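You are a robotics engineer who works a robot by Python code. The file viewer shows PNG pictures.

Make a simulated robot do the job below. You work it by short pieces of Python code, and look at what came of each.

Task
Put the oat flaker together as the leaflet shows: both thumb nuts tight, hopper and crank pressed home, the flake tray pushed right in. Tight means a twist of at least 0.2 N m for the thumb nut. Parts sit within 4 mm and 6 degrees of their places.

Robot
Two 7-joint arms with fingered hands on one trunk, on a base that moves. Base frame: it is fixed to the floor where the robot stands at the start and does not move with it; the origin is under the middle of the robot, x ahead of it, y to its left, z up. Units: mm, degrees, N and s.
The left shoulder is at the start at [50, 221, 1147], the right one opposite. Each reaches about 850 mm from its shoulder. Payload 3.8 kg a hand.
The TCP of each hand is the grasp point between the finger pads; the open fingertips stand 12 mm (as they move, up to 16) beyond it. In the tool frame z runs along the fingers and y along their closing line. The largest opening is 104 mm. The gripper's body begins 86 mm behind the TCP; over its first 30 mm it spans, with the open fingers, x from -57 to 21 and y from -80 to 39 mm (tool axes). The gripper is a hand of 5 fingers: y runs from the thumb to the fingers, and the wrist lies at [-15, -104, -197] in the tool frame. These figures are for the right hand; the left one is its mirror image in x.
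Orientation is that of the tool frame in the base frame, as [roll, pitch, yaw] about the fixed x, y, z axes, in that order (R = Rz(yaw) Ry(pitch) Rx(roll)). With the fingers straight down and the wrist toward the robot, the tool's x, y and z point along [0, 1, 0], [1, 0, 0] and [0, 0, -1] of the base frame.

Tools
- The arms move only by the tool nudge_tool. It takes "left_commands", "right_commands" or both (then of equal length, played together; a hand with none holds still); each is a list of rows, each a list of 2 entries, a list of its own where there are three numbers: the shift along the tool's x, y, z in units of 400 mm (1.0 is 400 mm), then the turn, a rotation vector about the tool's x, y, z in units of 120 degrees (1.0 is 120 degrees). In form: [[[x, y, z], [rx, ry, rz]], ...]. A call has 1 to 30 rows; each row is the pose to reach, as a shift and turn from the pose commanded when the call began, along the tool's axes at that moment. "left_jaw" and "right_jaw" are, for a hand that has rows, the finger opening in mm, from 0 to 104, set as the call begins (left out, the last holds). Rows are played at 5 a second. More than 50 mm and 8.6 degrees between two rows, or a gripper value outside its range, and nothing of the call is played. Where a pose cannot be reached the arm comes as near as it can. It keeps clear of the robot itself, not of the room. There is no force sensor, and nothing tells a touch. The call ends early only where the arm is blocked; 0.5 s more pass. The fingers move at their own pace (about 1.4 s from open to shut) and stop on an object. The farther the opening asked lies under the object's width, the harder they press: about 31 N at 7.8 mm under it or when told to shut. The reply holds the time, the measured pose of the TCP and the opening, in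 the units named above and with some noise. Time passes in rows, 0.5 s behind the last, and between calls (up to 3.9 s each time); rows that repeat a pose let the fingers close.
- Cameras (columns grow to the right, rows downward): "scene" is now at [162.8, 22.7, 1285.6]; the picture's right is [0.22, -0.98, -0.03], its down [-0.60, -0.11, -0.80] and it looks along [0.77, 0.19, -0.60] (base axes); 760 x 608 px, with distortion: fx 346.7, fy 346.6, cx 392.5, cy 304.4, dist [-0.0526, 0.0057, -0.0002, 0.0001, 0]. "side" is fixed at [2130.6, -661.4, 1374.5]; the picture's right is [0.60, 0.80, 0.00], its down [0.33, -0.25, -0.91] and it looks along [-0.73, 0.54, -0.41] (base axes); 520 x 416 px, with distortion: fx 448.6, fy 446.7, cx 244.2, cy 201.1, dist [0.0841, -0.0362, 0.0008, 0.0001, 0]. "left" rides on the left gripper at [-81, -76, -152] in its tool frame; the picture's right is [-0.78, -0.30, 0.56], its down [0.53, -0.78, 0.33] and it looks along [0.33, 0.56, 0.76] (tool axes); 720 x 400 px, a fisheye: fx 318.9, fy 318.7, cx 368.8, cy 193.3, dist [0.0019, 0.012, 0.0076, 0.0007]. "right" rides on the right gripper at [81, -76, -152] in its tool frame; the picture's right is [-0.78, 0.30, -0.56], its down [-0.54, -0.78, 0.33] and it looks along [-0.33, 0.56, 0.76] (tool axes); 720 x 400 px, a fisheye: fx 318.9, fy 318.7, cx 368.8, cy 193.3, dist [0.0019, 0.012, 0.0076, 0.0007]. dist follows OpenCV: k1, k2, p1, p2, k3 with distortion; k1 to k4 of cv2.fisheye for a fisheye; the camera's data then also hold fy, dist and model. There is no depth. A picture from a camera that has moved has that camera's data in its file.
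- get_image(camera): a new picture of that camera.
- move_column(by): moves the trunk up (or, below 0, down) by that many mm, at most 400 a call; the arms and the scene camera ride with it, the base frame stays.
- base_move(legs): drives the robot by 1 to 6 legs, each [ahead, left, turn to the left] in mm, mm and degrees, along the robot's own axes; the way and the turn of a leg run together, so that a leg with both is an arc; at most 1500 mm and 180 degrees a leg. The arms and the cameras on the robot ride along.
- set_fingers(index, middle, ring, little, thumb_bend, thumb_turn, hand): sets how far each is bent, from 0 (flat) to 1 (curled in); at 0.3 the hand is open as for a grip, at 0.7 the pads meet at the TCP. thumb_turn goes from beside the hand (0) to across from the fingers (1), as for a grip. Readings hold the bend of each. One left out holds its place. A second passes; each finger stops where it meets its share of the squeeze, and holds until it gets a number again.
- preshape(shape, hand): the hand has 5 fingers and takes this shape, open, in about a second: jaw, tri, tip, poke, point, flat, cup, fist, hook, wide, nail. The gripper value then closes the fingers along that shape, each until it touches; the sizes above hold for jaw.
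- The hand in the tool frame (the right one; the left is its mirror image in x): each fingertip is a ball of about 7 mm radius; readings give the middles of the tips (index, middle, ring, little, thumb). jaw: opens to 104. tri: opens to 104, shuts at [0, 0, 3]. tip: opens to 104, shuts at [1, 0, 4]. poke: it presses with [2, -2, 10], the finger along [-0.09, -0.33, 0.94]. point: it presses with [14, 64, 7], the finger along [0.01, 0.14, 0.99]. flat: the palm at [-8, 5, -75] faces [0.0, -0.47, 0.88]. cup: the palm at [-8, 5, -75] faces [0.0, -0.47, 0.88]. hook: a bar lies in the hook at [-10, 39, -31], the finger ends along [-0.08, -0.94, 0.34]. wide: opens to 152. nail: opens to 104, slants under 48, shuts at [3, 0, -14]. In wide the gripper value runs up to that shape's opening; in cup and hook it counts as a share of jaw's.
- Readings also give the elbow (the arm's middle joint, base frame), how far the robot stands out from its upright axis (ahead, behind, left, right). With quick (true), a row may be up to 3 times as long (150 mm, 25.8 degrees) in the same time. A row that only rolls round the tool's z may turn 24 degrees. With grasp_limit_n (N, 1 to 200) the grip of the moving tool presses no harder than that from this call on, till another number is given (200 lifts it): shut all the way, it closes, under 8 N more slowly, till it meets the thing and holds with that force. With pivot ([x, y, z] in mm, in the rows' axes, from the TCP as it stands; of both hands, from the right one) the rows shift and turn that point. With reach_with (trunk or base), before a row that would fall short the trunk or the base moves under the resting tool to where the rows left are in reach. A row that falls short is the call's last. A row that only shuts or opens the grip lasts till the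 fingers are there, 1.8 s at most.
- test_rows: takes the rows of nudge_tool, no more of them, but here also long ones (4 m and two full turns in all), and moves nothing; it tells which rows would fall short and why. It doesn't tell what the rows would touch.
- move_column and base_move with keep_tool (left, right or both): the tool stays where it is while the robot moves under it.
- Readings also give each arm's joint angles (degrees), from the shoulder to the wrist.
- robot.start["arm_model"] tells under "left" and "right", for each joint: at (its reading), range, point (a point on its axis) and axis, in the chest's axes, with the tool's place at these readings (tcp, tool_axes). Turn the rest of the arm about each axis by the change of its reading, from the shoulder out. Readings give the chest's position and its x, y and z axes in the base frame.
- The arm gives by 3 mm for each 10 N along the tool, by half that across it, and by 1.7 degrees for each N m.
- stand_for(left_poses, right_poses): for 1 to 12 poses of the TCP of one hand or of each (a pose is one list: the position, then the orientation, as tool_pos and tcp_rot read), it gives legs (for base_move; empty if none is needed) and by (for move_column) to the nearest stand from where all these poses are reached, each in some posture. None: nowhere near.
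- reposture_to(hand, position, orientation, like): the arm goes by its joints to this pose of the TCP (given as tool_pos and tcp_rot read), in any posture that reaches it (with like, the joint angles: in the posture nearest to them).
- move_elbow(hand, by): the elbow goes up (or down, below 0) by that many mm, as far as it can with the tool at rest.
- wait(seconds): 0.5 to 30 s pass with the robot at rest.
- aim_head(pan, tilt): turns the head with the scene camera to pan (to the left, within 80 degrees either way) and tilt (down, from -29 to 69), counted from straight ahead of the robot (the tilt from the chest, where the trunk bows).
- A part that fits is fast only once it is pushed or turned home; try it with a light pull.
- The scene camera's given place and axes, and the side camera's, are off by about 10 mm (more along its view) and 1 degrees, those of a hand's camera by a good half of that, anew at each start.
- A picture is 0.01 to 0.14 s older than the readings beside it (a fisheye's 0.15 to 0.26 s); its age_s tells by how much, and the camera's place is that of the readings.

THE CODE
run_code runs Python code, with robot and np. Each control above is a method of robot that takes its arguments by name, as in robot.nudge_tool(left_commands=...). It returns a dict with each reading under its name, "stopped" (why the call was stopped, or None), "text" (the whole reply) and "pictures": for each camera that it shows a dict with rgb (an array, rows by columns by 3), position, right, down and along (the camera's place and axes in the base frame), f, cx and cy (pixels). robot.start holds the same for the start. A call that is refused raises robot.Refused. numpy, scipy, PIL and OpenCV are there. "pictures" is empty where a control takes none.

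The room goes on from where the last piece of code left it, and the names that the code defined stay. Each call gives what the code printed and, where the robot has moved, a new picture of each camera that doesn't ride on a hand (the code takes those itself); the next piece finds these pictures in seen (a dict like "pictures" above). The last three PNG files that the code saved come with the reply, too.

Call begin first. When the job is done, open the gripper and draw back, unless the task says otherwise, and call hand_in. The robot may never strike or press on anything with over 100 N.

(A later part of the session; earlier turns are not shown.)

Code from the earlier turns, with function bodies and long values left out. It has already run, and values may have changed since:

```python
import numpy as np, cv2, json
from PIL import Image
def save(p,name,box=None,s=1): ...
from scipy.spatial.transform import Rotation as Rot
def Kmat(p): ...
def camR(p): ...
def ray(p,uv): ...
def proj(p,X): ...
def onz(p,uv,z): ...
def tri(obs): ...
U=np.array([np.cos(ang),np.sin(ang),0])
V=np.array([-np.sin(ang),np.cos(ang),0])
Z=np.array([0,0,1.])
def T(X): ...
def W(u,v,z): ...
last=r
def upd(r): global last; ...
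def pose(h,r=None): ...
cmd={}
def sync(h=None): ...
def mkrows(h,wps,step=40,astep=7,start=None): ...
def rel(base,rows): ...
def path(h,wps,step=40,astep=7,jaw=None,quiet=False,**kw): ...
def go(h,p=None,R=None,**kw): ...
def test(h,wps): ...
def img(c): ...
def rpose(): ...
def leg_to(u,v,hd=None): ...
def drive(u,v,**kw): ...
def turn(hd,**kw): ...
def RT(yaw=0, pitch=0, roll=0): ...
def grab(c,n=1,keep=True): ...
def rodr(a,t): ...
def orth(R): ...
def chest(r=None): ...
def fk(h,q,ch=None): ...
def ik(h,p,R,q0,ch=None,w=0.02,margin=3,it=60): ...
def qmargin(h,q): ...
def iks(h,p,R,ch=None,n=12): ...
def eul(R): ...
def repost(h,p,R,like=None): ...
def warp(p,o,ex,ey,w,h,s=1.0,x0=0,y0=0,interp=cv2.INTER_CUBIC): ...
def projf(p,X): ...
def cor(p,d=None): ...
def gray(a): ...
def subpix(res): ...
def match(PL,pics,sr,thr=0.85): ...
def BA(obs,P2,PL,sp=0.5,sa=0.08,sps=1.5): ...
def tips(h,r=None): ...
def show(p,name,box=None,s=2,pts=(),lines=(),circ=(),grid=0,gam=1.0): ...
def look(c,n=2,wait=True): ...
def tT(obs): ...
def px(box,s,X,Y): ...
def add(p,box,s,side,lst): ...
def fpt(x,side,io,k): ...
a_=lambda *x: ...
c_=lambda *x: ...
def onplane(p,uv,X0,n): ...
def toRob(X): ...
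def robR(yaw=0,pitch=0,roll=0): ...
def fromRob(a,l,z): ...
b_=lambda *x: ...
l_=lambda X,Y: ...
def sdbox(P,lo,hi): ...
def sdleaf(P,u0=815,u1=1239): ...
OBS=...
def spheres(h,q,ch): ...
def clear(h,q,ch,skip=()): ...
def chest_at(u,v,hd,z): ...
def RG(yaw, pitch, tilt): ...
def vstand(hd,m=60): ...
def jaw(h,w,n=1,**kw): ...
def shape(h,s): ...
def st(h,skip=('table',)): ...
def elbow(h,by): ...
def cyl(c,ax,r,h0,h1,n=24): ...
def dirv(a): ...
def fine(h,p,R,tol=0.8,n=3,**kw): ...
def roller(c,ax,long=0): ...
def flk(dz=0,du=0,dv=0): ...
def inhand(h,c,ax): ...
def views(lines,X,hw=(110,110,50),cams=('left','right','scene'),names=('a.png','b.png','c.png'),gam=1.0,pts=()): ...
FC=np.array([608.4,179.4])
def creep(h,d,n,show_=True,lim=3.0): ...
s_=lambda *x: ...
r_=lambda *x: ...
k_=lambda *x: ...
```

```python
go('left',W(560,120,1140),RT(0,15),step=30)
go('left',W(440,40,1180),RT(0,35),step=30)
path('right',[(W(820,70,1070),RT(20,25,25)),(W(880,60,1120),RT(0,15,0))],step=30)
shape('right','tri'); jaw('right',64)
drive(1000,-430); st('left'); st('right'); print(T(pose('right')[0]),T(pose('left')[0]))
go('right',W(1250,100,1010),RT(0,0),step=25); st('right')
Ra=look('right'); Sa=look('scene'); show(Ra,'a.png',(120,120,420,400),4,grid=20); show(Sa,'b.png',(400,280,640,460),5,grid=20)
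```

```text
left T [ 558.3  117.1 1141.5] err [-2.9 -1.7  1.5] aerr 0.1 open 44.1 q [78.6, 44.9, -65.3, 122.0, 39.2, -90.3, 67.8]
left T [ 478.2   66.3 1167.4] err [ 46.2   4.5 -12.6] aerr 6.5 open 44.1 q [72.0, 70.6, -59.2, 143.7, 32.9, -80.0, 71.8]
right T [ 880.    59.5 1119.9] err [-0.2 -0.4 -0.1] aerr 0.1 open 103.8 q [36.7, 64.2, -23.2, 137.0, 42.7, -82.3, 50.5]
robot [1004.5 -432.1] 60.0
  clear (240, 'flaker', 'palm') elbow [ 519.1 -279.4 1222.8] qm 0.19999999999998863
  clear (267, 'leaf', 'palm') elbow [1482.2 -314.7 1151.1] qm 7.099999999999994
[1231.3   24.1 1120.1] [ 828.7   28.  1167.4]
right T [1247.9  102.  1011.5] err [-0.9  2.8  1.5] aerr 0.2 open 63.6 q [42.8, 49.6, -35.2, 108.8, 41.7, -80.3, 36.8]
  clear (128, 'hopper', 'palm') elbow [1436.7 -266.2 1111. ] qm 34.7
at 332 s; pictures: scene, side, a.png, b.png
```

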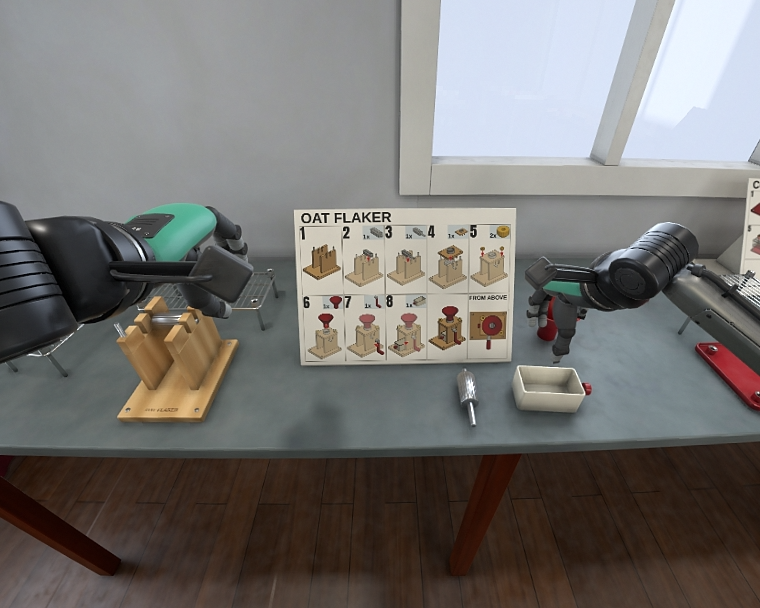

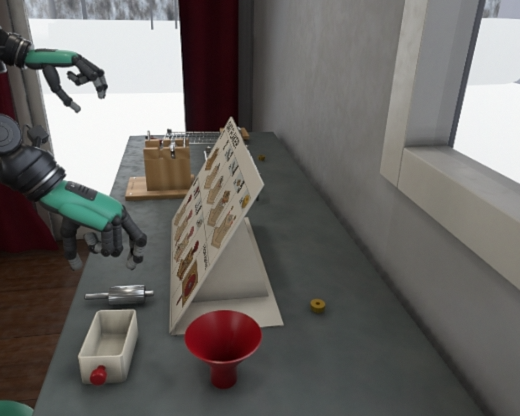

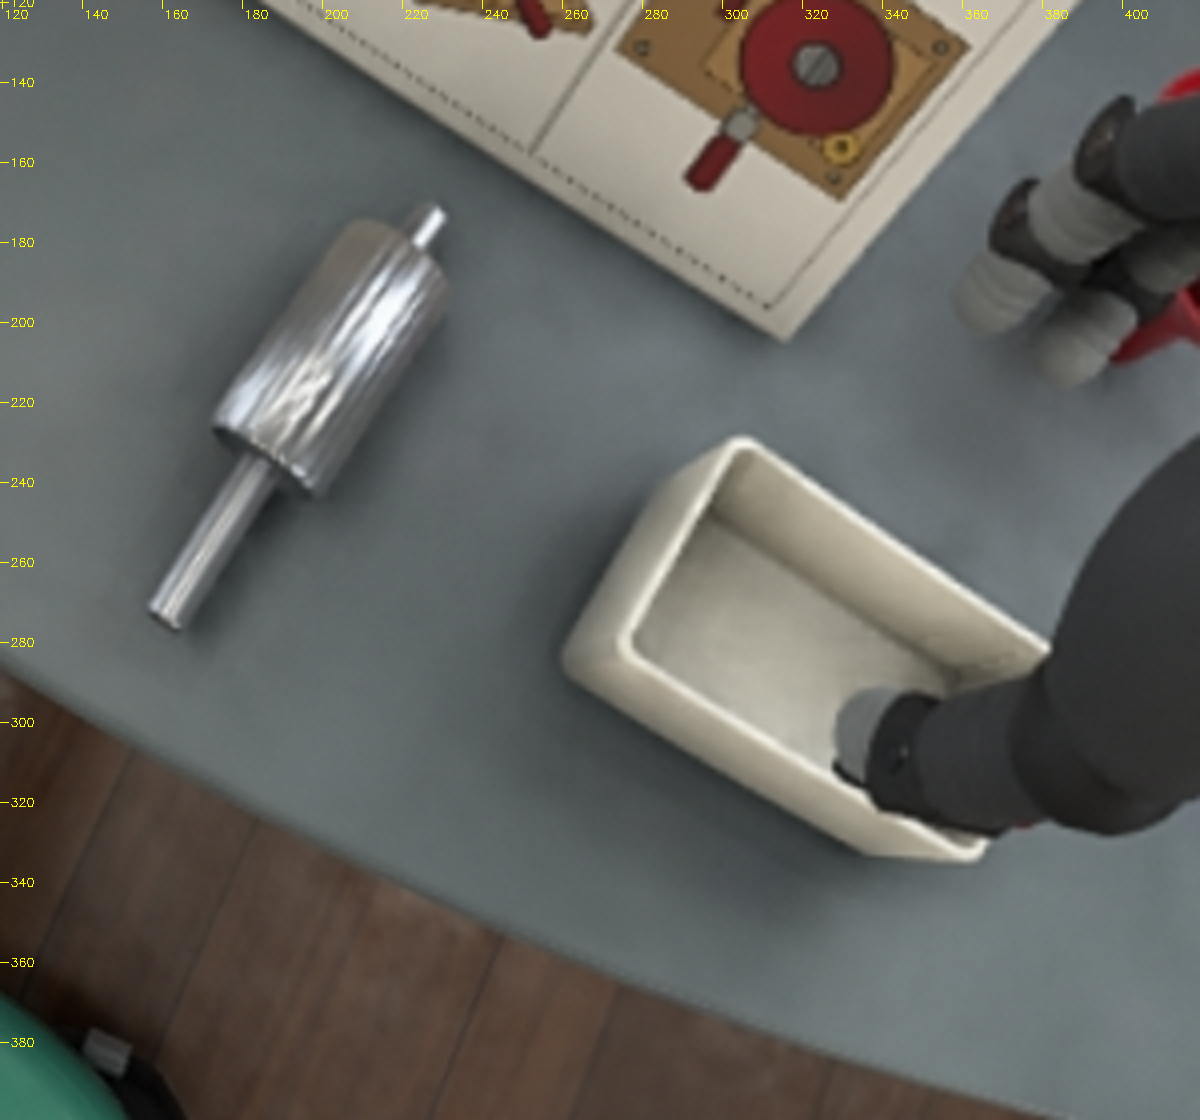

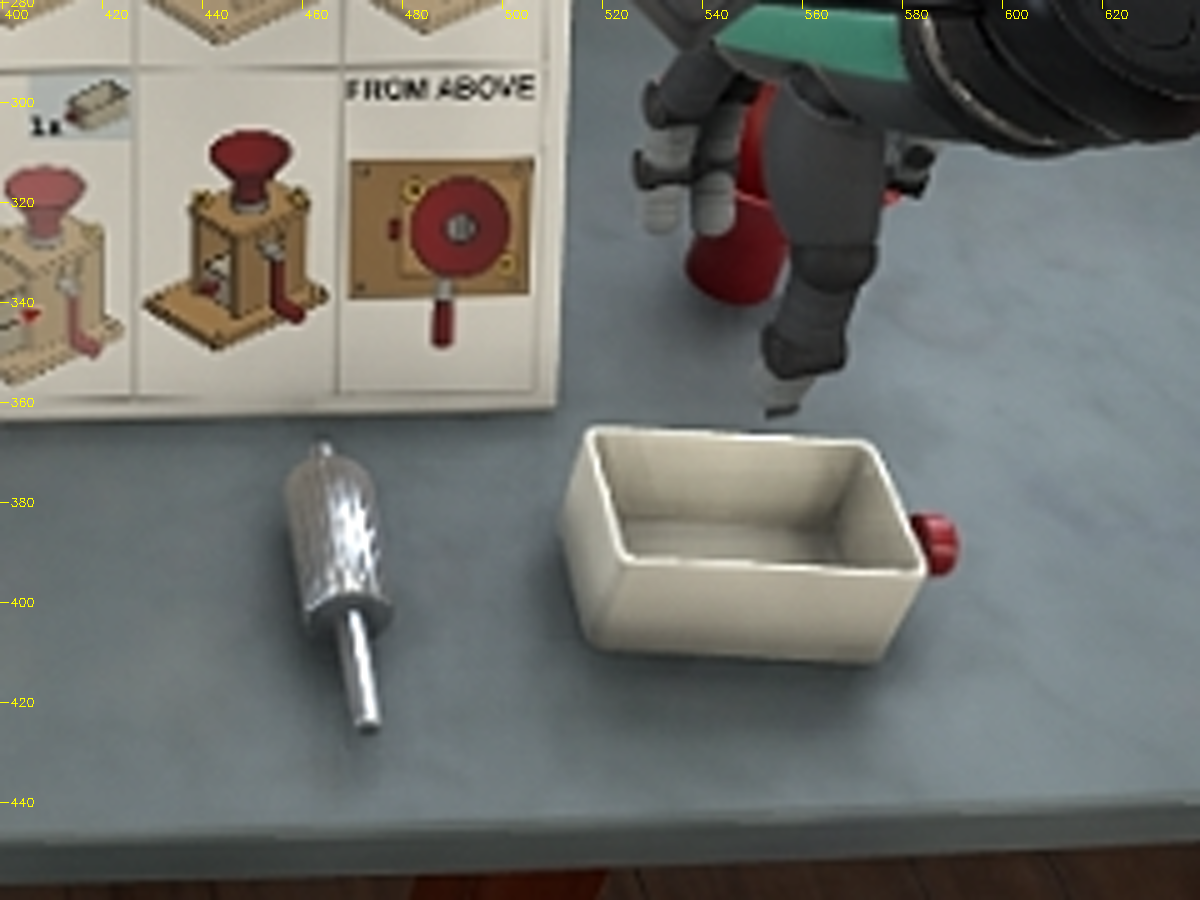

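```python
a_=lambda *x:px((120,120),4,*x); s_=lambda *x:px((400,280),5,*x)
E1=tT([(Ra,a_(165,618)),(Sa,s_(369,724))]); E2=tT([(Ra,a_(434,211)),(Sa,s_(322,448))])
print(T(onz(Ra,a_(165,618),875)),T(onz(Ra,a_(434,211),875)),T(onz(Ra,a_(264,463),875)))
print('tray'); 
for u1,u2 in [((741,433),(590,426)),((617,643),(620,563)),((980,858),(926,573))]: tT([(Ra,a_(*u1)),(Sa,s_(*u2))])
print(T(onz(Sa,s_(870,438),908)),T(onz(Sa,s_(955,545),885)))
print('leaf BR'); tT([(Ra,a_(785,342)),(Sa,s_(556,409))])
```

```text
[1141.3   40.8  874.7] [0.1 0.1]
[1147.   161.1  875.6] [0.3 0.3]
[1141.3   40.8  875. ] [1146.7  161.6  875. ] [1143.8   83.5  875. ]
tray
[1236.8  139.1  908.7] [0.4 0.4]
[1231.7   82.1  902.5] [0. 0.]
[1334.2   71.8  905.9] [0.9 0.9]
[1338.5  130.5  908. ] [1364.1   99.3  885. ]
leaf BR
[1250.4  193.4  859.7] [0.2 0.2]
at 332 s; pictures: none, as the robot has not moved
```

```python
C2=W(1144.7,114.8,875); sh=(E1-E2); sh[2]=0; sh/=np.linalg.norm(sh); R2=RT(-92.6,0)
for u,v,hd in [(900,-330,0),(850,-300,0),(850,-300,-30),(800,-280,-30),(760,-280,-45)]:
    ch=chest_at(u,v,hd,1254); out=[]
    for q0 in ([30,20,0,90,0,-80,0],[30,10,10,90,-60,-80,90],[50,40,-40,90,30,-80,100]):
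        q,e=ik('right',C2,R2,q0,ch); q2,e2=ik('right',C2+Z*100,R2,q,ch)
        print(u,v,hd,q.round(),round(e,1),round(qmargin('right',q)),round(qmargin('right',q2)),clear('right',q,ch,('table',)),T(fk('right',q,ch)[2][3]).round())
```

```text
Traceback (most recent call last):
  File "code62", line 7, in <module>
    print(u,v,hd,q.round(),round(e,1),round(qmargin('right',q)),round(qmargin('right',q2)),clear('right',q,ch,('table',)),T(fk('right',q,ch)[2][3]).round())
                                                                                           ~~~~~^^^^^^^^^^^^^^^^^^^^^^^^^
  File "code24", line 35, in clear
    d=f(P)-r; i=d.argmin()
      ~^^^
  File "code25", line 2, in <lambda>
    OBS['leaf']=lambda P:sdleaf(P,826,1250); OBS['window']=lambda P:sdbox(P,[1030,595,1045],[2500,700,2500])
                         ~~~~~~^^^^^^^^^^^^
  File "code24", line 16, in sdleaf
    d=P-np.array([0,193,861.]); return sdbox(np.stack([P[:,0],d@e2,d@e3],1),[u0,0,-4],[u1,Lf,2])
                                                              ~^~~
ValueError: matmul: Input operand 1 does not have enough dimensions (has 0, gufunc core with signature (n?,k),(k,m?)->(n?,m?) requires 1)
at 332 s; pictures: none, as the robot has not moved
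```

```python
def sdleaf(P,u0=826,u1=1251):
    a=np.array([0,150.,272.]); L=np.linalg.norm(a); a/=L; n=np.cross([1,0,0],a); d=P-np.array([0,193,861.])
    return sdbox(np.stack([P[:,0],d@a,d@n],1),[u0,0,-4],[u1,L,2])
OBS['leaf']=sdleaf
OBS['gusset']=lambda P:np.maximum(sdbox(P,[905,200,860],[1172,372,1060]),np.maximum((P-np.array([0,193,861.]))@np.array([0,-0.8757,0.4829]),(P[:,1]-372)*0.9+(P[:,2]-861)*0.42))
for u,v,hd in [(900,-330,0),(850,-300,0),(850,-300,-30),(800,-280,-30),(760,-280,-45)]:
    ch=chest_at(u,v,hd,1254); out=[]
    for q0 in ([30,20,0,90,0,-80,0],[30,10,10,90,-60,-80,90],[50,40,-40,90,30,-80,100]):
        q,er=ik('right',C2,R2,q0,ch); q2,_=ik('right',C2+Z*100,R2,q,ch)
        print(u,v,hd,q.round(),round(er,1),round(qmargin('right',q)),round(qmargin('right',q2)),clear('right',q,ch,('table',)),T(fk('right',q,ch)[2][3]).round())
```

```text
900 -330 0 [  16.   -8.   -7.   97.  -47. -112.   83.] 0.0 3 3 (41, 'leaf', 'cam') [1075. -209.  979.]
900 -330 0 [  16.  -16.   -1.   97.  -56. -107.   78.] 0.0 7 3 (41, 'leaf', 'cam') [1039. -213.  986.]
900 -330 0 [  63.   41.  -83.   97.   47. -112.  147.] 0.0 3 3 (41, 'leaf', 'cam') [1292.  -96. 1139.]
850 -300 0 [  10.   -6.   -2.  106.  -46. -110.   77.] 0.0 5 3 (41, 'leaf', 'cam') [1042. -208.  968.]
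850 -300 0 [  10.  -12.    3.  106.  -52. -106.   73.] 0.0 9 3 (41, 'leaf', 'cam') [1012. -208.  973.]
850 -300 0 [  55.   52.  -75.  106.   42. -112.  143.] 0.0 3 3 (41, 'leaf', 'cam') [1282. -110. 1134.]
850 -300 -30 [  27.  -18.  -25.   76.  -43. -103.   82.] 0.0 5 3 (41, 'leaf', 'cam') [1036. -219. 1014.]
850 -300 -30 [  26.  -20.  -22.   76.  -46. -102.   80.] 0.0 3 3 (41, 'leaf', 'cam') [1024. -219. 1015.]
850 -300 -30 [  52.    7.  -66.   76.   13. -111.  113.] 0.0 4 3 (41, 'leaf', 'cam') [1176. -195. 1069.]
800 -280 -30 [  25.  -13.  -21.   82.  -41. -101.   76.] 0.0 10 3 (41, 'leaf', 'cam') [1004. -215. 1002.]
800 -280 -30 [ 23. -20. -14.  82. -50. -97.  72.] 0.0 3 3 (41, 'leaf', 'cam') [ 972. -211. 1007.]
800 -280 -30 [  51.   15.  -64.   82.   14. -110.  110.] 0.0 5 3 (41, 'leaf', 'cam') [1159. -202. 1068.]
760 -280 -45 [ 37. -20. -28.  61. -36. -93.  77.] 0.0 3 3 (41, 'leaf', 'cam') [ 976. -217. 1043.]
760 -280 -45 [ 37. -20. -28.  61. -36. -93.  77.] 0.0 3 3 (41, 'leaf', 'cam') [ 976. -217. 1043.]
760 -280 -45 [ 57.  -2. -68.  61.  12. -98. 101.] 0.0 17 5 (41, 'leaf', 'cam') [1080. -222. 1091.]
at 332 s; pictures: none, as the robot has not moved
```

```python
for u,v,hd,z in [(850,-300,0,1350),(800,-260,0,1350),(800,-280,-20,1350),(760,-260,-20,1320),(740,-260,0,1300),(700,-250,-10,1300)]:
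    ch=chest_at(u,v,hd,z); out=[]
    for q0 in ([20,0,0,90,-40,-80,70],[50,30,-60,80,20,-80,110]):
        q,er=ik('right',C2,R2,q0,ch); q2,_=ik('right',C2+Z*60,R2,q,ch)
        print(u,v,hd,z,q.round(),round(er,1),round(qmargin('right',q)),round(qmargin('right',q2)),clear('right',q,ch,('table',)),T(fk('right',q,ch)[2][3]).round())
```

```text
850 -300 0 1350 [  7.  -9.   3.  90. -47. -94.  86.] 0.0 14 13 (41, 'leaf', 'cam') [1025. -224. 1067.]
850 -300 0 1350 [  33.   40.  -59.   90.   22. -105.  134.] 0.0 10 3 (41, 'leaf', 'cam') [1239. -145. 1155.]
800 -260 0 1350 [ -0.  -7.   8.  99. -44. -92.  80.] 0.0 16 15 (41, 'leaf', 'cam') [ 989. -221. 1059.]
800 -260 0 1350 [  28.   52.  -60.   99.   26. -101.  137.] 0.0 14 7 (41, 'leaf', 'cam') [1234. -139. 1179.]
800 -280 -20 1350 [ 16. -12.  -7.  76. -47. -88.  82.] 0.0 11 10 (41, 'leaf', 'cam') [ 987. -220. 1084.]
800 -280 -20 1350 [ 43.  23. -67.  76.  16. -99. 120.] 0.0 16 8 (41, 'leaf', 'cam') [1165. -190. 1151.]
760 -260 -20 1320 [ 14.  -9.  -5.  85. -44. -90.  75.] 0.0 14 13 (41, 'leaf', 'cam') [ 960. -214. 1046.]
760 -260 -20 1320 [  43.   33.  -65.   85.   19. -101.  118.] 0.0 14 7 (41, 'leaf', 'cam') [1162. -195. 1133.]
740 -260 0 1300 [  3.  -3.  15. 106. -40. -95.  70.] 0.0 20 11 (41, 'leaf', 'cam') [ 952. -206. 1008.]
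740 -260 0 1300 [ 32.  64. -59. 106.  34. -99. 133.] 0.0 16 10 (41, 'leaf', 'cam') [1214. -153. 1179.]
700 -250 -10 1300 [ 10.  -1.   9.  97. -38. -92.  67.] 0.0 22 15 (41, 'leaf', 'cam') [ 932. -201. 1015.]
700 -250 -10 1300 [ 37.  55. -59.  97.  28. -97. 121.] 0.0 18 11 (41, 'leaf', 'cam') [1163. -190. 1154.]
at 332 s; pictures: none, as the robot has not moved
```

```python
go('right',W(1250,20,1060),RT(0,0),step=30)
upd(robot.move_column(by=80)); sync()
drive(770,-430); drive(765,-285); st('right'); st('left'); print(T(pose('right')[0]),T(pose('left')[0]))
wps=[(W(1100,100,1060),RT(-45,0)),(C2+Z*75,R2)]
print(test('right',wps))
```

```text
right T [1245.    22.7 1061.3] err [-3.1  4.8  1.3] aerr 0.1 open 63.6 q [37.3, 60.5, -26.8, 127.6, 49.5, -87.4, 44.4]
robot [ 763.4 -429.1] 60.5
robot [ 770.7 -284.4] 60.4
  clear (138, 'leaf', 'palm') elbow [1225.  -161.8 1200.6] qm 18.900000000000006
  clear (246, 'flaker', 'palm') elbow [ 310.1 -135.1 1228.5] qm 2.5
[1014.   166.  1140.8] [ 593.9  172.6 1247.5]
every row is in reach
right fingertips at the last pose, as now bent (base frame): [[1497.0, -437.0, 946.0], [1487.0, -452.0, 946.0], [1440.0, -442.0, 1005.0], [1433.0, -451.0, 1012.0], [1425.0, -403.0, 947.0]]
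at 340 s; pictures: scene, side
```

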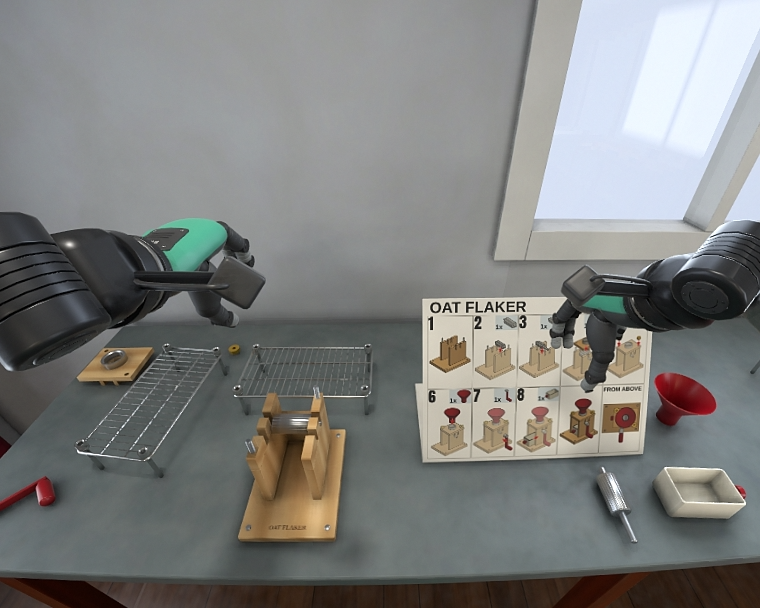

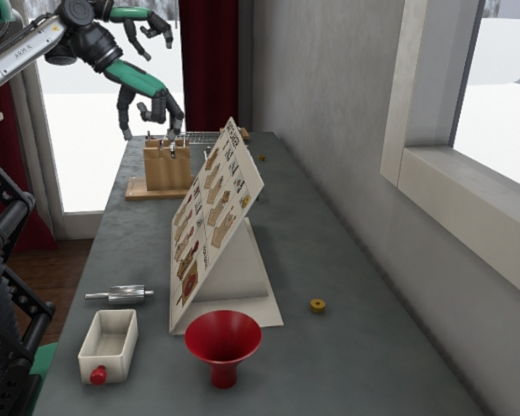

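```python
go('right',*wps[0],step=25); st('right')
go('right',*wps[1],step=25); st('right')
def roller(c,ax,long=0): return cyl(c,ax,16,-30.5,30.5)+cyl(c,ax,5,-46.5,46.5+long)
Rb=look('right'); a=show(Rb,None,(220,130,480,400),3,lines=roller(C2,sh,28))
fine('right',C2+Z*30+sh*2,R2,step=10); st('right')
Rc=look('right'); b=show(Rc,None,(220,130,480,400),3,lines=roller(C2,sh,28))
Image.fromarray(np.hstack([a,b])).save('a.png')
```

```text
right T [1099.5   98.9 1060.5] err [-0.9 -0.7  0.5] aerr 0.4 open 63.6 q [8.2, 63.6, -16.5, 133.1, 27.8, -99.5, 82.9]
  clear (171, 'leaf', 'palm') elbow [1247.4 -235.6 1199.6] qm 10.900000000000006
right T [1145.9  113.6  947.6] err [ 0.5 -1.7 -2.4] aerr 0.5 open 63.6 q [15.7, 42.5, -25.7, 104.9, 10.8, -114.8, 111.0]
  clear (78, 'leaf', 'cam') elbow [1179.2 -194.9 1122.6] qm 0.20000000000000284
right T [1145.8  110.4  905.4] err [ 1.2 -2.4  0.4] aerr 0.5 open 63.6 q [13.6, 40.5, -27.7, 100.0, 7.8, -109.1, 112.6]
  clear (59, 'leaf', 'cam') elbow [1171.3 -200.4 1114.5] qm 5.900000000000006
at 350 s; pictures: scene, side, a.png
```

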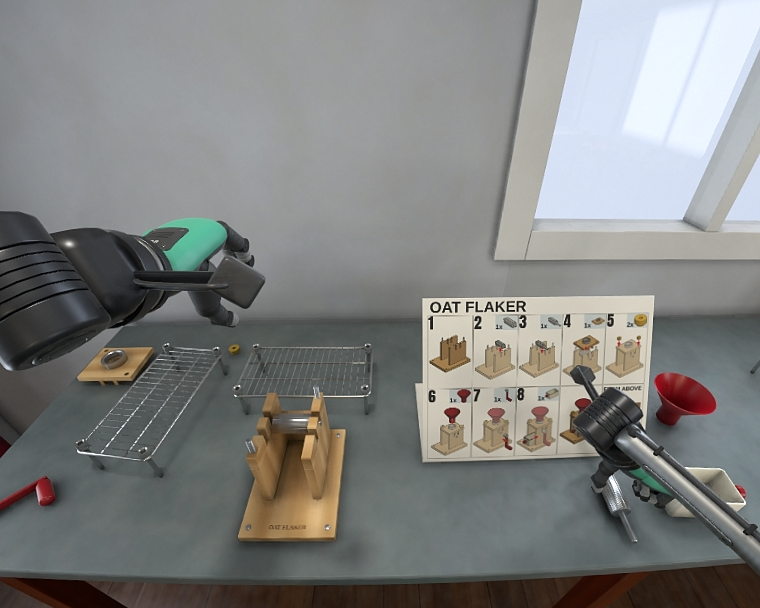

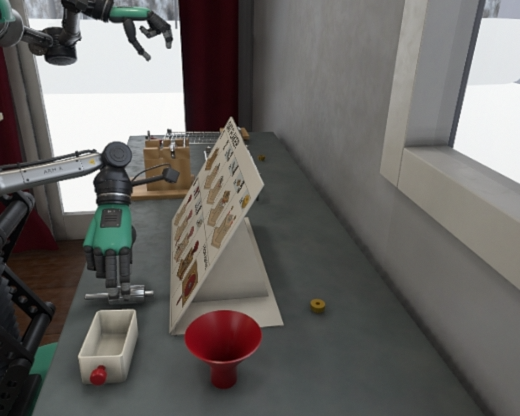

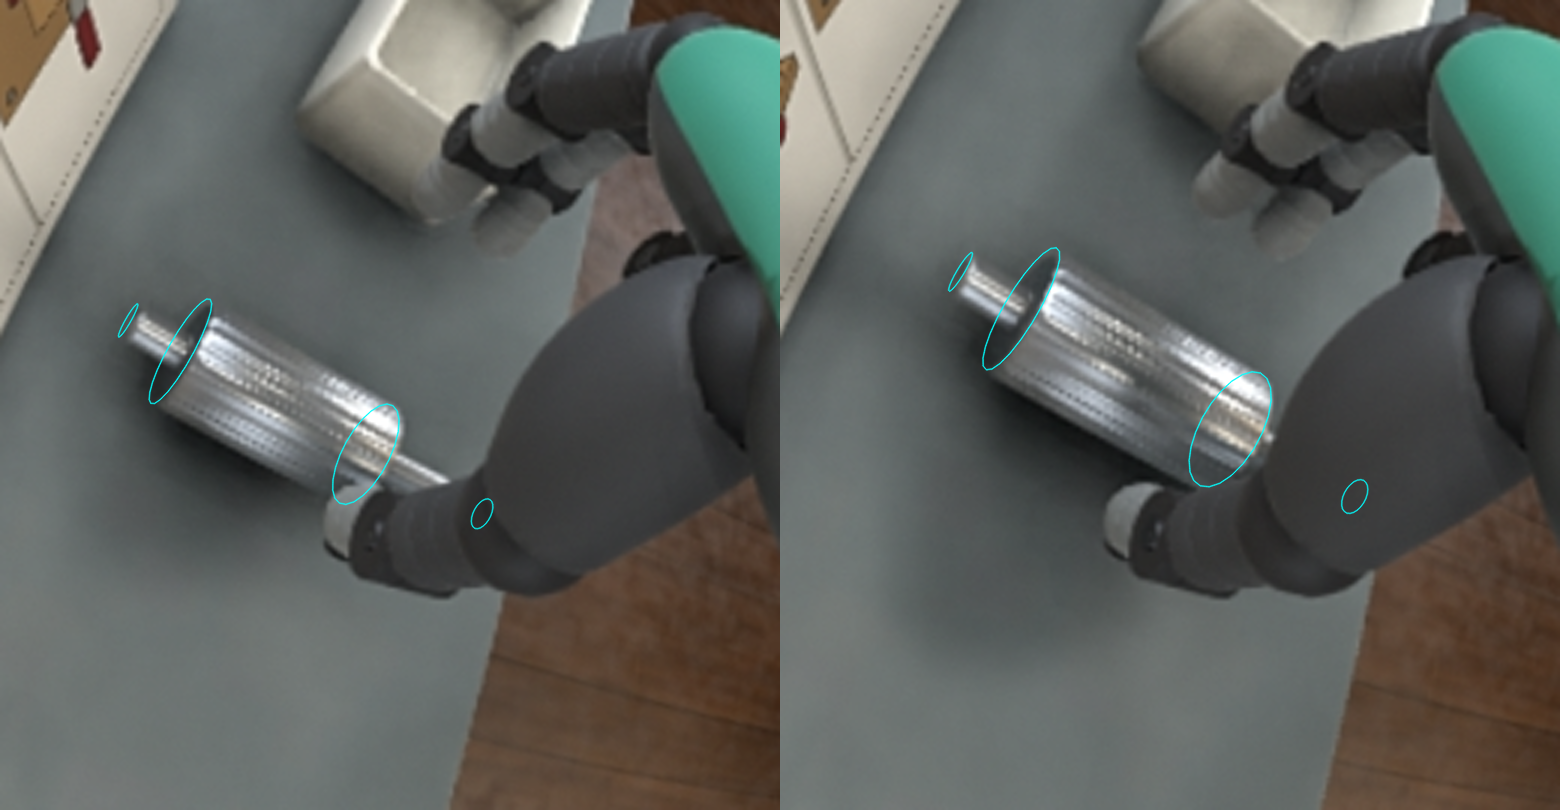

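```python
C2=C2+sh*1.7
def goto_rel(h,p,R=None,**kw):
    # move by the measured difference
    go(h,cmd[h][0]+(p-pose(h)[0]),R,**kw)
jaw('right',56)
go('right',C2+sh*2.5+Z*8,R2,step=6)
go('right',C2+sh*2.5-Z*1.5,R2,step=3); upd(robot.wait(seconds=0.5)); print(T(pose('right')[0]),T(tips('right')))
jaw('right',40); jaw('right',0,grasp_limit_n=20); jaw('right',0,2); print(last['right_opening'],last['right_fingertips'],T(pose('right')[0]))
Rd=look('right')
go('right',cmd['right'][0]+Z*15,R2,step=4)
Re=look('right'); print(last['right_opening'],last['right_fingertips'])
Image.fromarray(np.hstack([show(Rd,None,(250,130,450,380),3,lines=roller(C2,sh,28)),show(Re,None,(250,130,450,380),3)])).save('a.png')
```

```text
right T [1146.   109.6  881.9] err [ 0.8 -1.6 -1.1] aerr 0.1 open 54.6 q [12.8, 39.9, -29.2, 97.2, 7.4, -105.6, 114.3]
right T [1147.   110.2  872.9] err [ 2.  -1.5 -0.6] aerr 0.2 open 54.6 q [12.9, 39.2, -29.7, 95.7, 6.8, -104.4, 114.5]
[1146.8  110.3  873.1] [[1180.5  117.6  869.4]
 [1181.5   99.7  869.6]
 [1137.3   86.4  928.2]
 [1137.1   74.7  935.5]
 [1111.4  111.4  870.3]]
24.1 [[8.2, 19.0, 4.0], [-8.6, 17.6, 3.5], [-25.2, -4.7, -64.7], [-36.5, -5.8, -69.7], [-0.2, -20.9, 2.4]] [1144.7  109.4  872.5]
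right T [1143.8  110.9  889.8] err [-0.4  0.6  1.3] aerr 0.2 open 24.0 q [13.1, 39.8, -28.8, 98.2, 7.3, -106.9, 113.8]
24.0 [[8.2, 19.0, 4.0], [-8.6, 17.6, 3.5], [-25.2, -4.7, -64.7], [-36.5, -5.8, -69.7], [-0.2, -20.9, 2.4]]
at 359 s; pictures: scene, side, a.png
```

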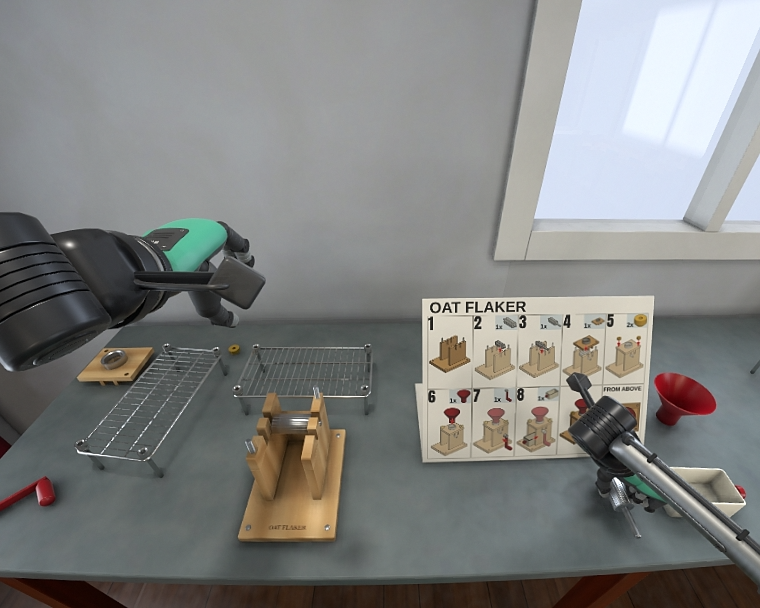

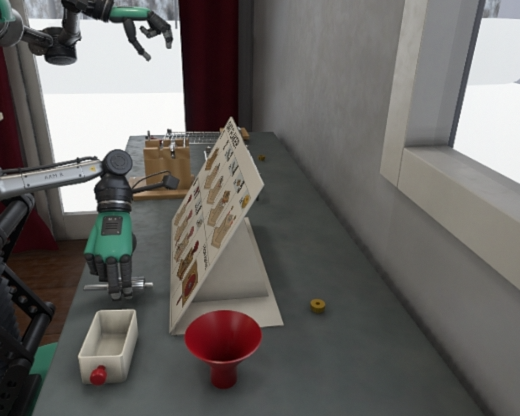

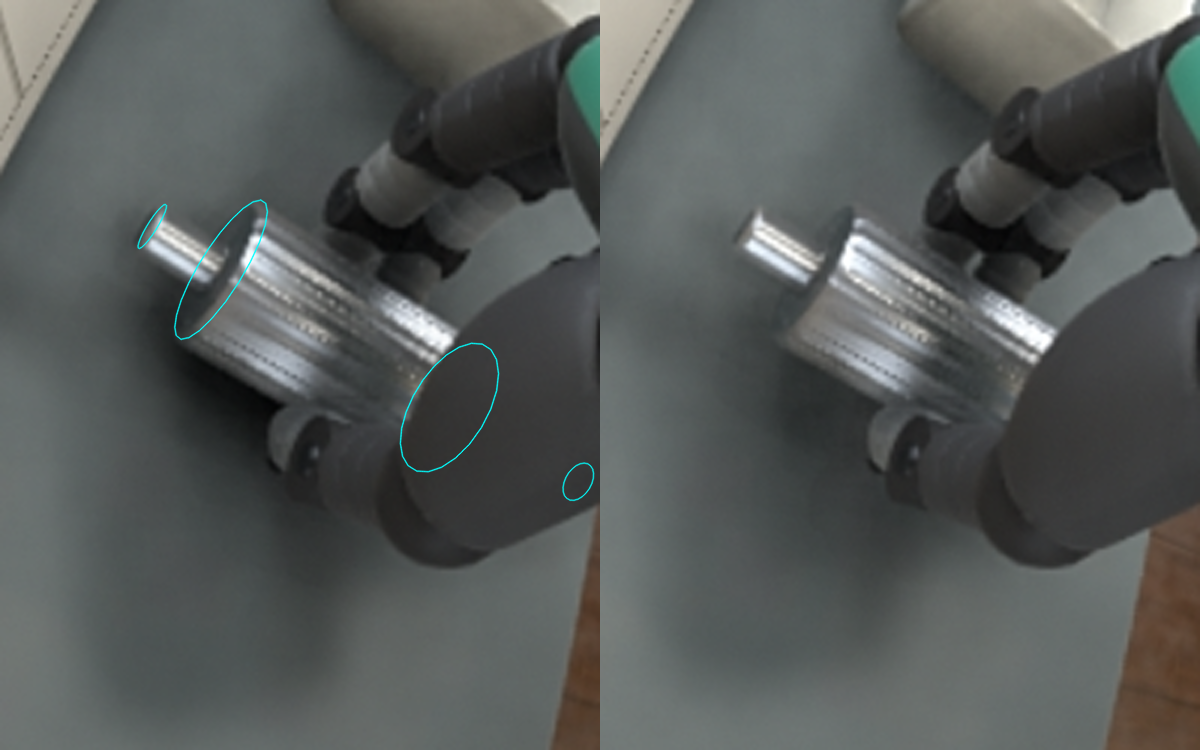

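```python
go('right',C2+Z*60,R2,step=10)
go('right',W(1000,110,980),RT(-30,0),step=15,astep=4); st('right')
go('right',W(850,110,1050),RT(0,15),step=15,astep=4); st('right')
r=upd(robot.base_move(legs=[leg_to(590,-420)],keep_tool='right')); sync(); print(T(np.r_[rpose()[:2],0]),rpose()[2],T(pose('right')[0]),last['right_opening']); st('left')
r=upd(robot.move_column(by=-70,keep_tool='right')); sync(); print(T(pose('right')[0]),T(pose('left')[0]),last['right_opening'])
Rf=look('right'); Image.fromarray(np.hstack([show(Re,None,(250,130,450,380),3),show(Rf,None,(250,130,450,380),3)])).save('a.png')
```

```text
right T [1144.5  112.3  934.2] err [-0.5 -0.6 -0.8] aerr 0.2 open 24.0 q [14.7, 41.3, -26.2, 103.4, 9.0, -112.8, 111.3]
right T [999.5 109.4 979.6] err [-0.7 -0.3 -0.4] aerr 0.3 open 22.3 q [15.7, 51.0, -39.7, 127.8, 12.2, -92.8, 78.9]
  clear (118, 'leaf', 'palm') elbow [1202.5 -203.  1146.7] qm 16.200000000000003
right T [ 849.1  110.  1049.9] err [-0.8  0.4 -0.1] aerr 0.1 open 22.3 q [26.6, 39.8, -56.1, 135.7, -2.1, -89.0, 64.0]
  clear (160, 'leaf', 'palm') elbow [1159.9 -159.5 1126.1] qm 8.300000000000011
[ 590.3 -419.4    0. ] 60.0 [ 854.   110.7 1048.9] 22.0
  clear (298, 'flaker', 'palm') elbow [ 130.5 -267.3 1229.2] qm 2.5
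[ 854.5  110.3 1050.1] [ 416.5   41.  1176.9] 22.0
at 375 s; pictures: scene, side, a.png
```

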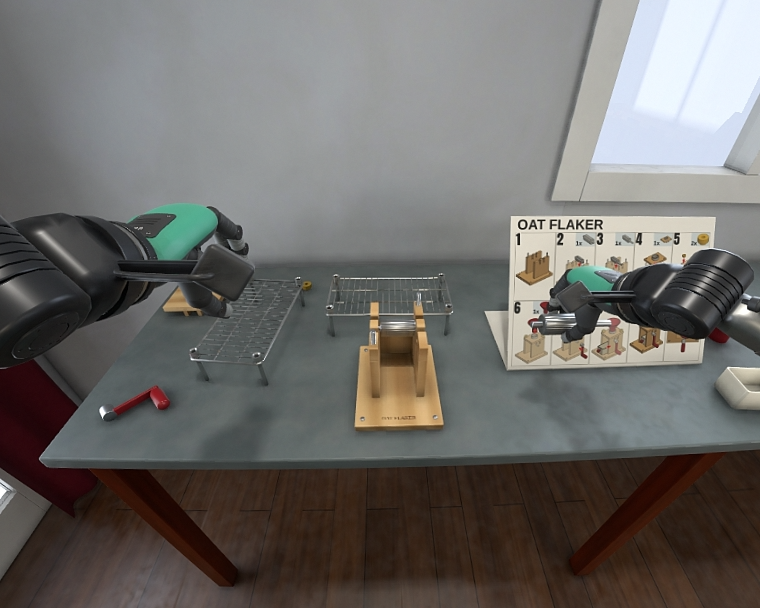

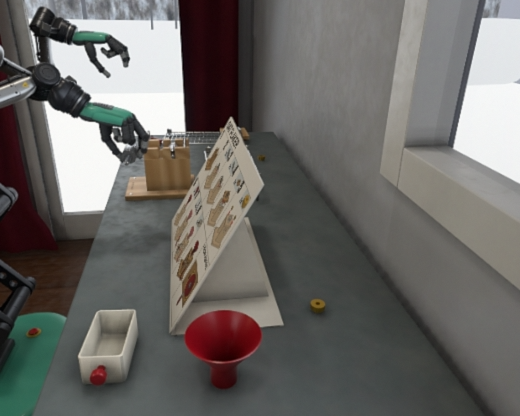

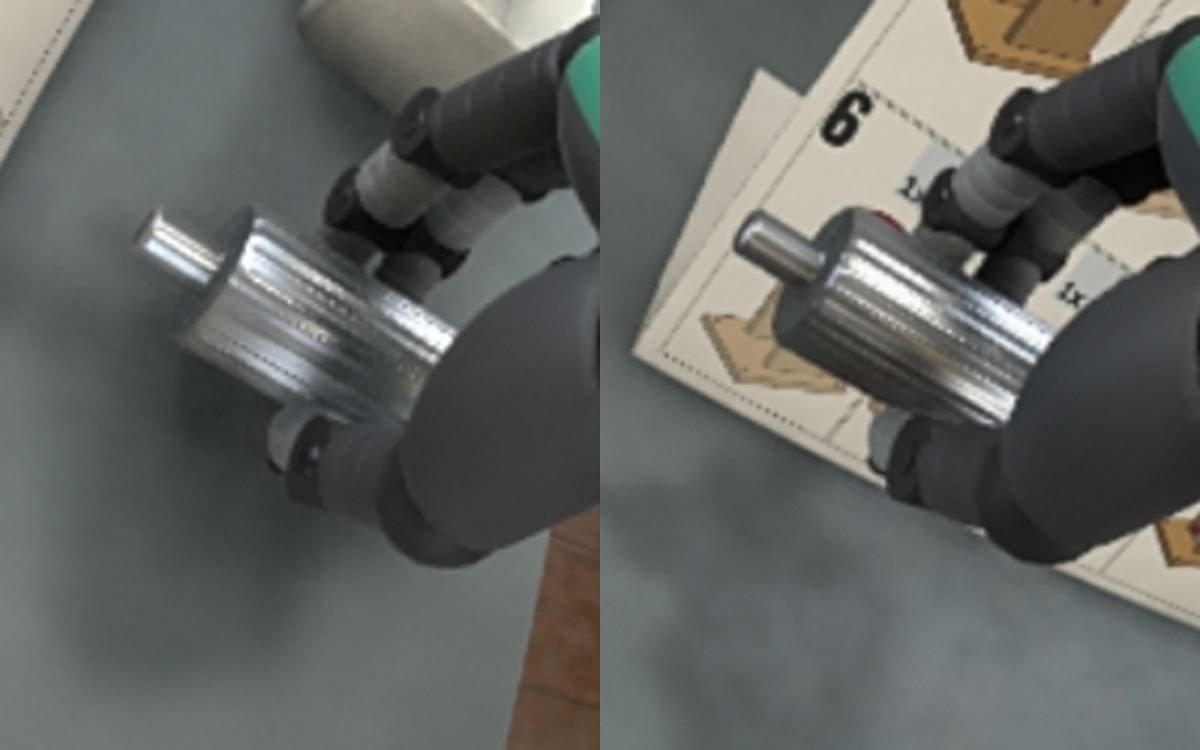

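```python
RP=RT(0,35)
go('right',W(720,130,1075),RT(0,25),step=20,astep=4)
go('right',W(611,164,1045),RP,step=15,astep=4); st('right')
wps=[(W(400,70,1090),RT(-20,25,-25)),(W(475,110,995),RT(-25,15,-55))]; print(test('left',wps))
path('left',wps,step=30,astep=6); st('left')
rc=[3,-1,-2.5]; ra=[-1,0,0]
VW=views(lambda:roller(*inhand('right',rc,ra),28)+flk(),W(615,165,1025),hw=(100,110,55),gam=.8)
```

```text
right T [ 719.2  128.8 1077.1] err [-1.3 -0.6  2.1] aerr 0.3 open 22.0 q [45.0, 39.8, -46.4, 119.8, 10.9, -76.7, 54.6]
right T [ 609.9  164.4 1043.9] err [-0.8  0.9 -1.1] aerr 0.4 open 22.1 q [46.2, 21.7, -58.6, 104.8, -13.5, -71.7, 63.8]
  clear (40, 'flaker', 'palm') elbow [ 901.3 -197.5 1065.5] qm 39.2
every row is in reach
left fingertips at the last pose, as now bent (base frame): [[897.0, -95.0, 1008.0], [894.0, -85.0, 993.0], [827.0, -62.0, 1004.0], [820.0, -53.0, 999.0], [847.0, -124.0, 985.0]]
left T [474.9 109.2 994.9] err [-0.5 -0.6 -0.1] aerr 0.1 open 44.0 q [26.2, 29.7, -13.7, 82.2, 98.7, -64.2, -14.2]
  clear (54, 'rack2', 'palm') elbow [ 232.3 -261.6 1034.8] qm 50.8
left [324, 35, 524, 235] 5
right [241, 157, 461, 377] 5
scene [346, 260, 456, 370] 9
at 382 s; pictures: scene, side, a.png, b.png, c.png
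```

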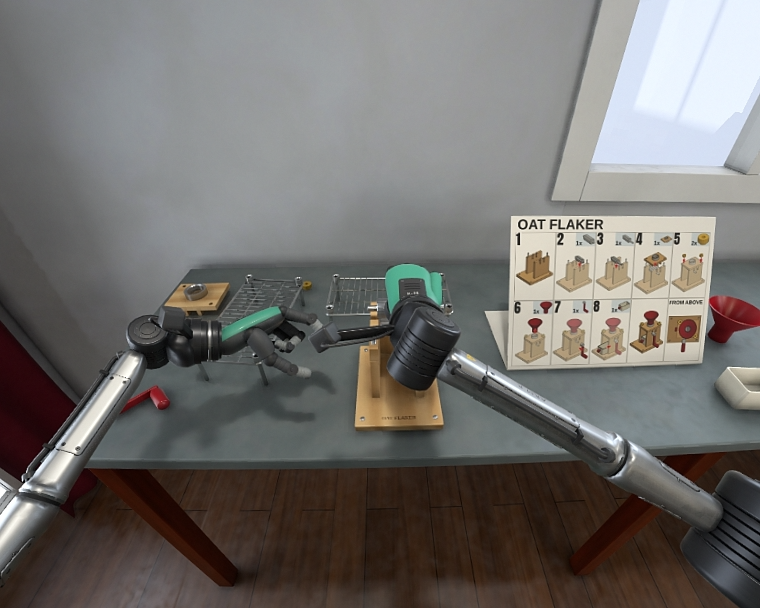

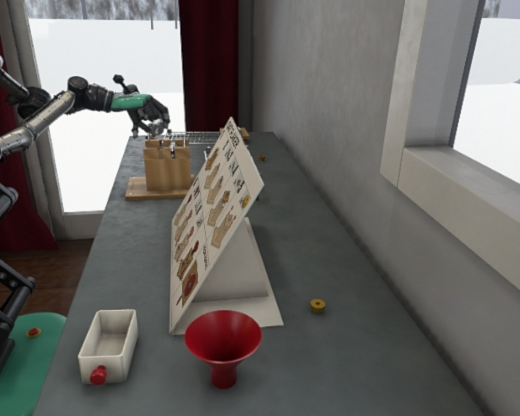

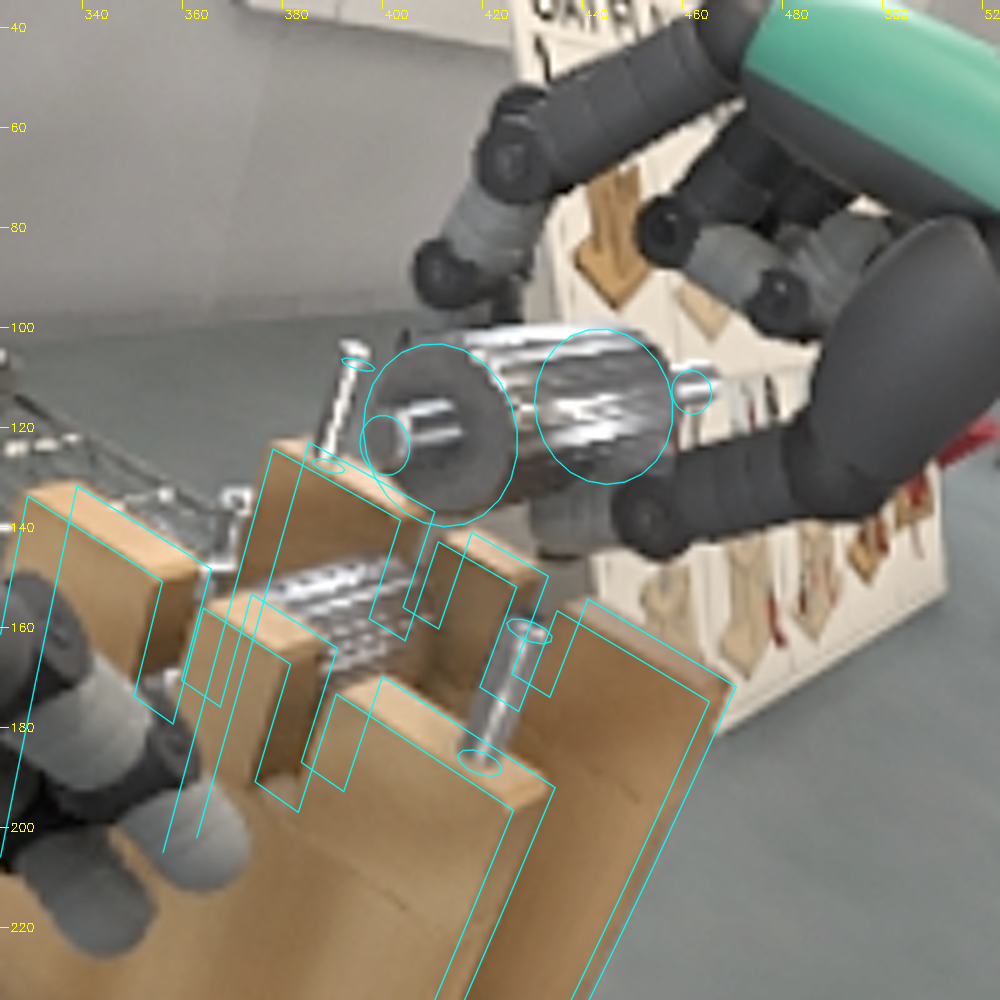

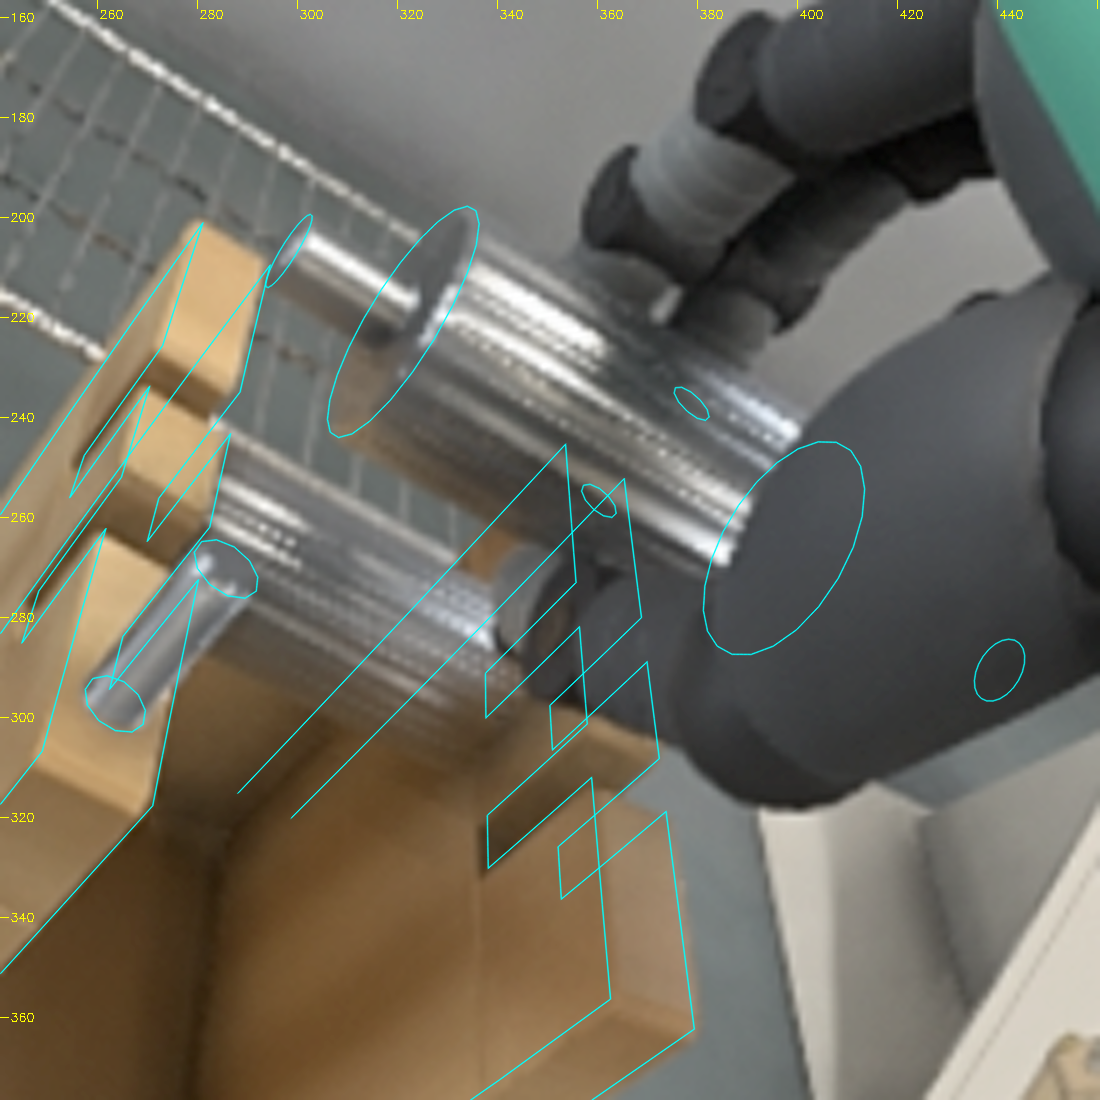

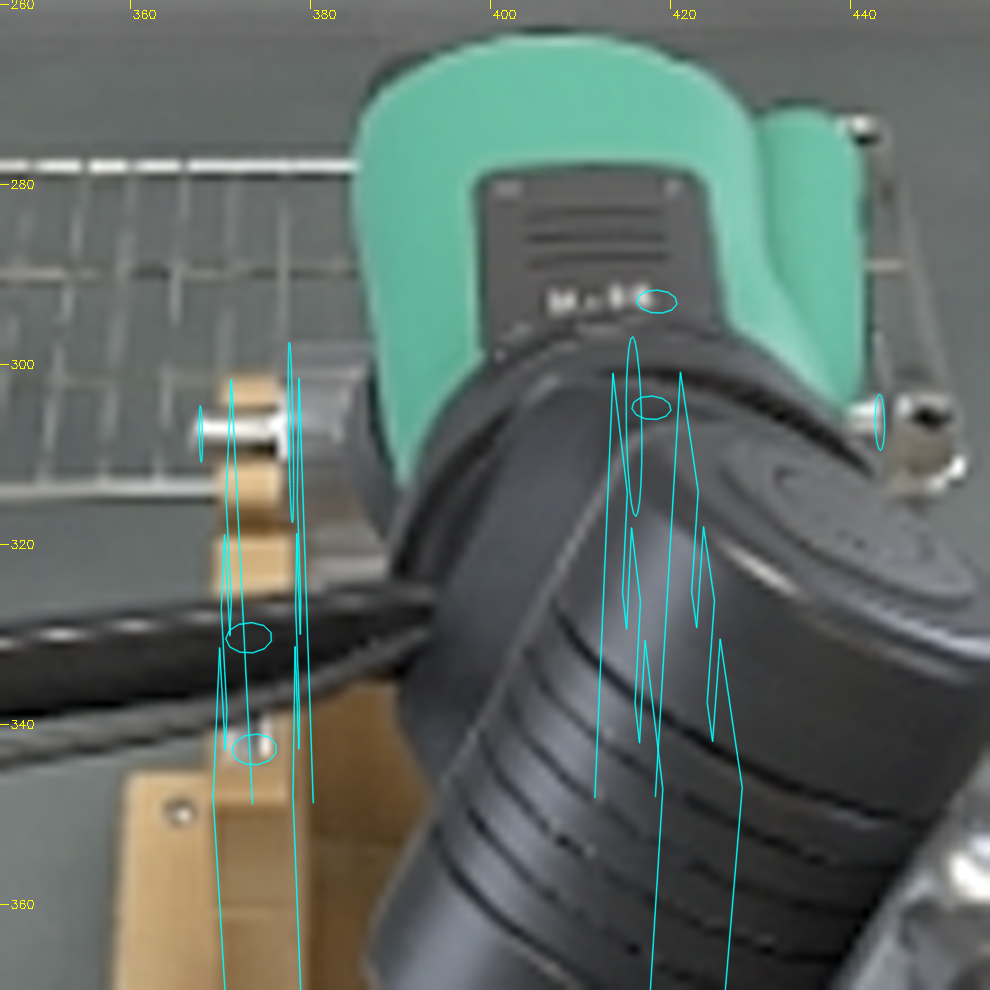

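```python
RP=RT(0,30)
def tcp_for(X,c,R): return X-R@np.array(c,float)
def settle(h,p,R,n=2,tol=0.9):
    for i in range(n):
        upd(robot.wait(seconds=0.5)); e=p-pose(h)[0]
        if np.linalg.norm(e)<tol: break
        go(h,cmd[h][0]+0.7*e,R,quiet=True)
    print(h,'err',T(pose(h)[0])-T(p))
P_=tcp_for(W(608.3,162.9,1020),rc,RP); go('right',P_,RP,step=6,astep=2); settle('right',P_,RP)
VW=views(lambda:roller(*inhand('right',rc,ra),28),W(615,165,1010),hw=(70,110,55),gam=.8)
```

```text
right T [ 611.   163.7 1019. ] err [-0.9 -1.   0.7] aerr 0.2 open 22.0 q [46.2, 21.7, -58.6, 102.8, -9.1, -71.8, 62.9]
right err [ 1.1  0.2 -0. ]
left [349, 78, 489, 218] 7
right [249, 145, 469, 365] 5
scene [346, 268, 456, 378] 9
at 387 s; pictures: scene, side, a.png, b.png, c.png
```

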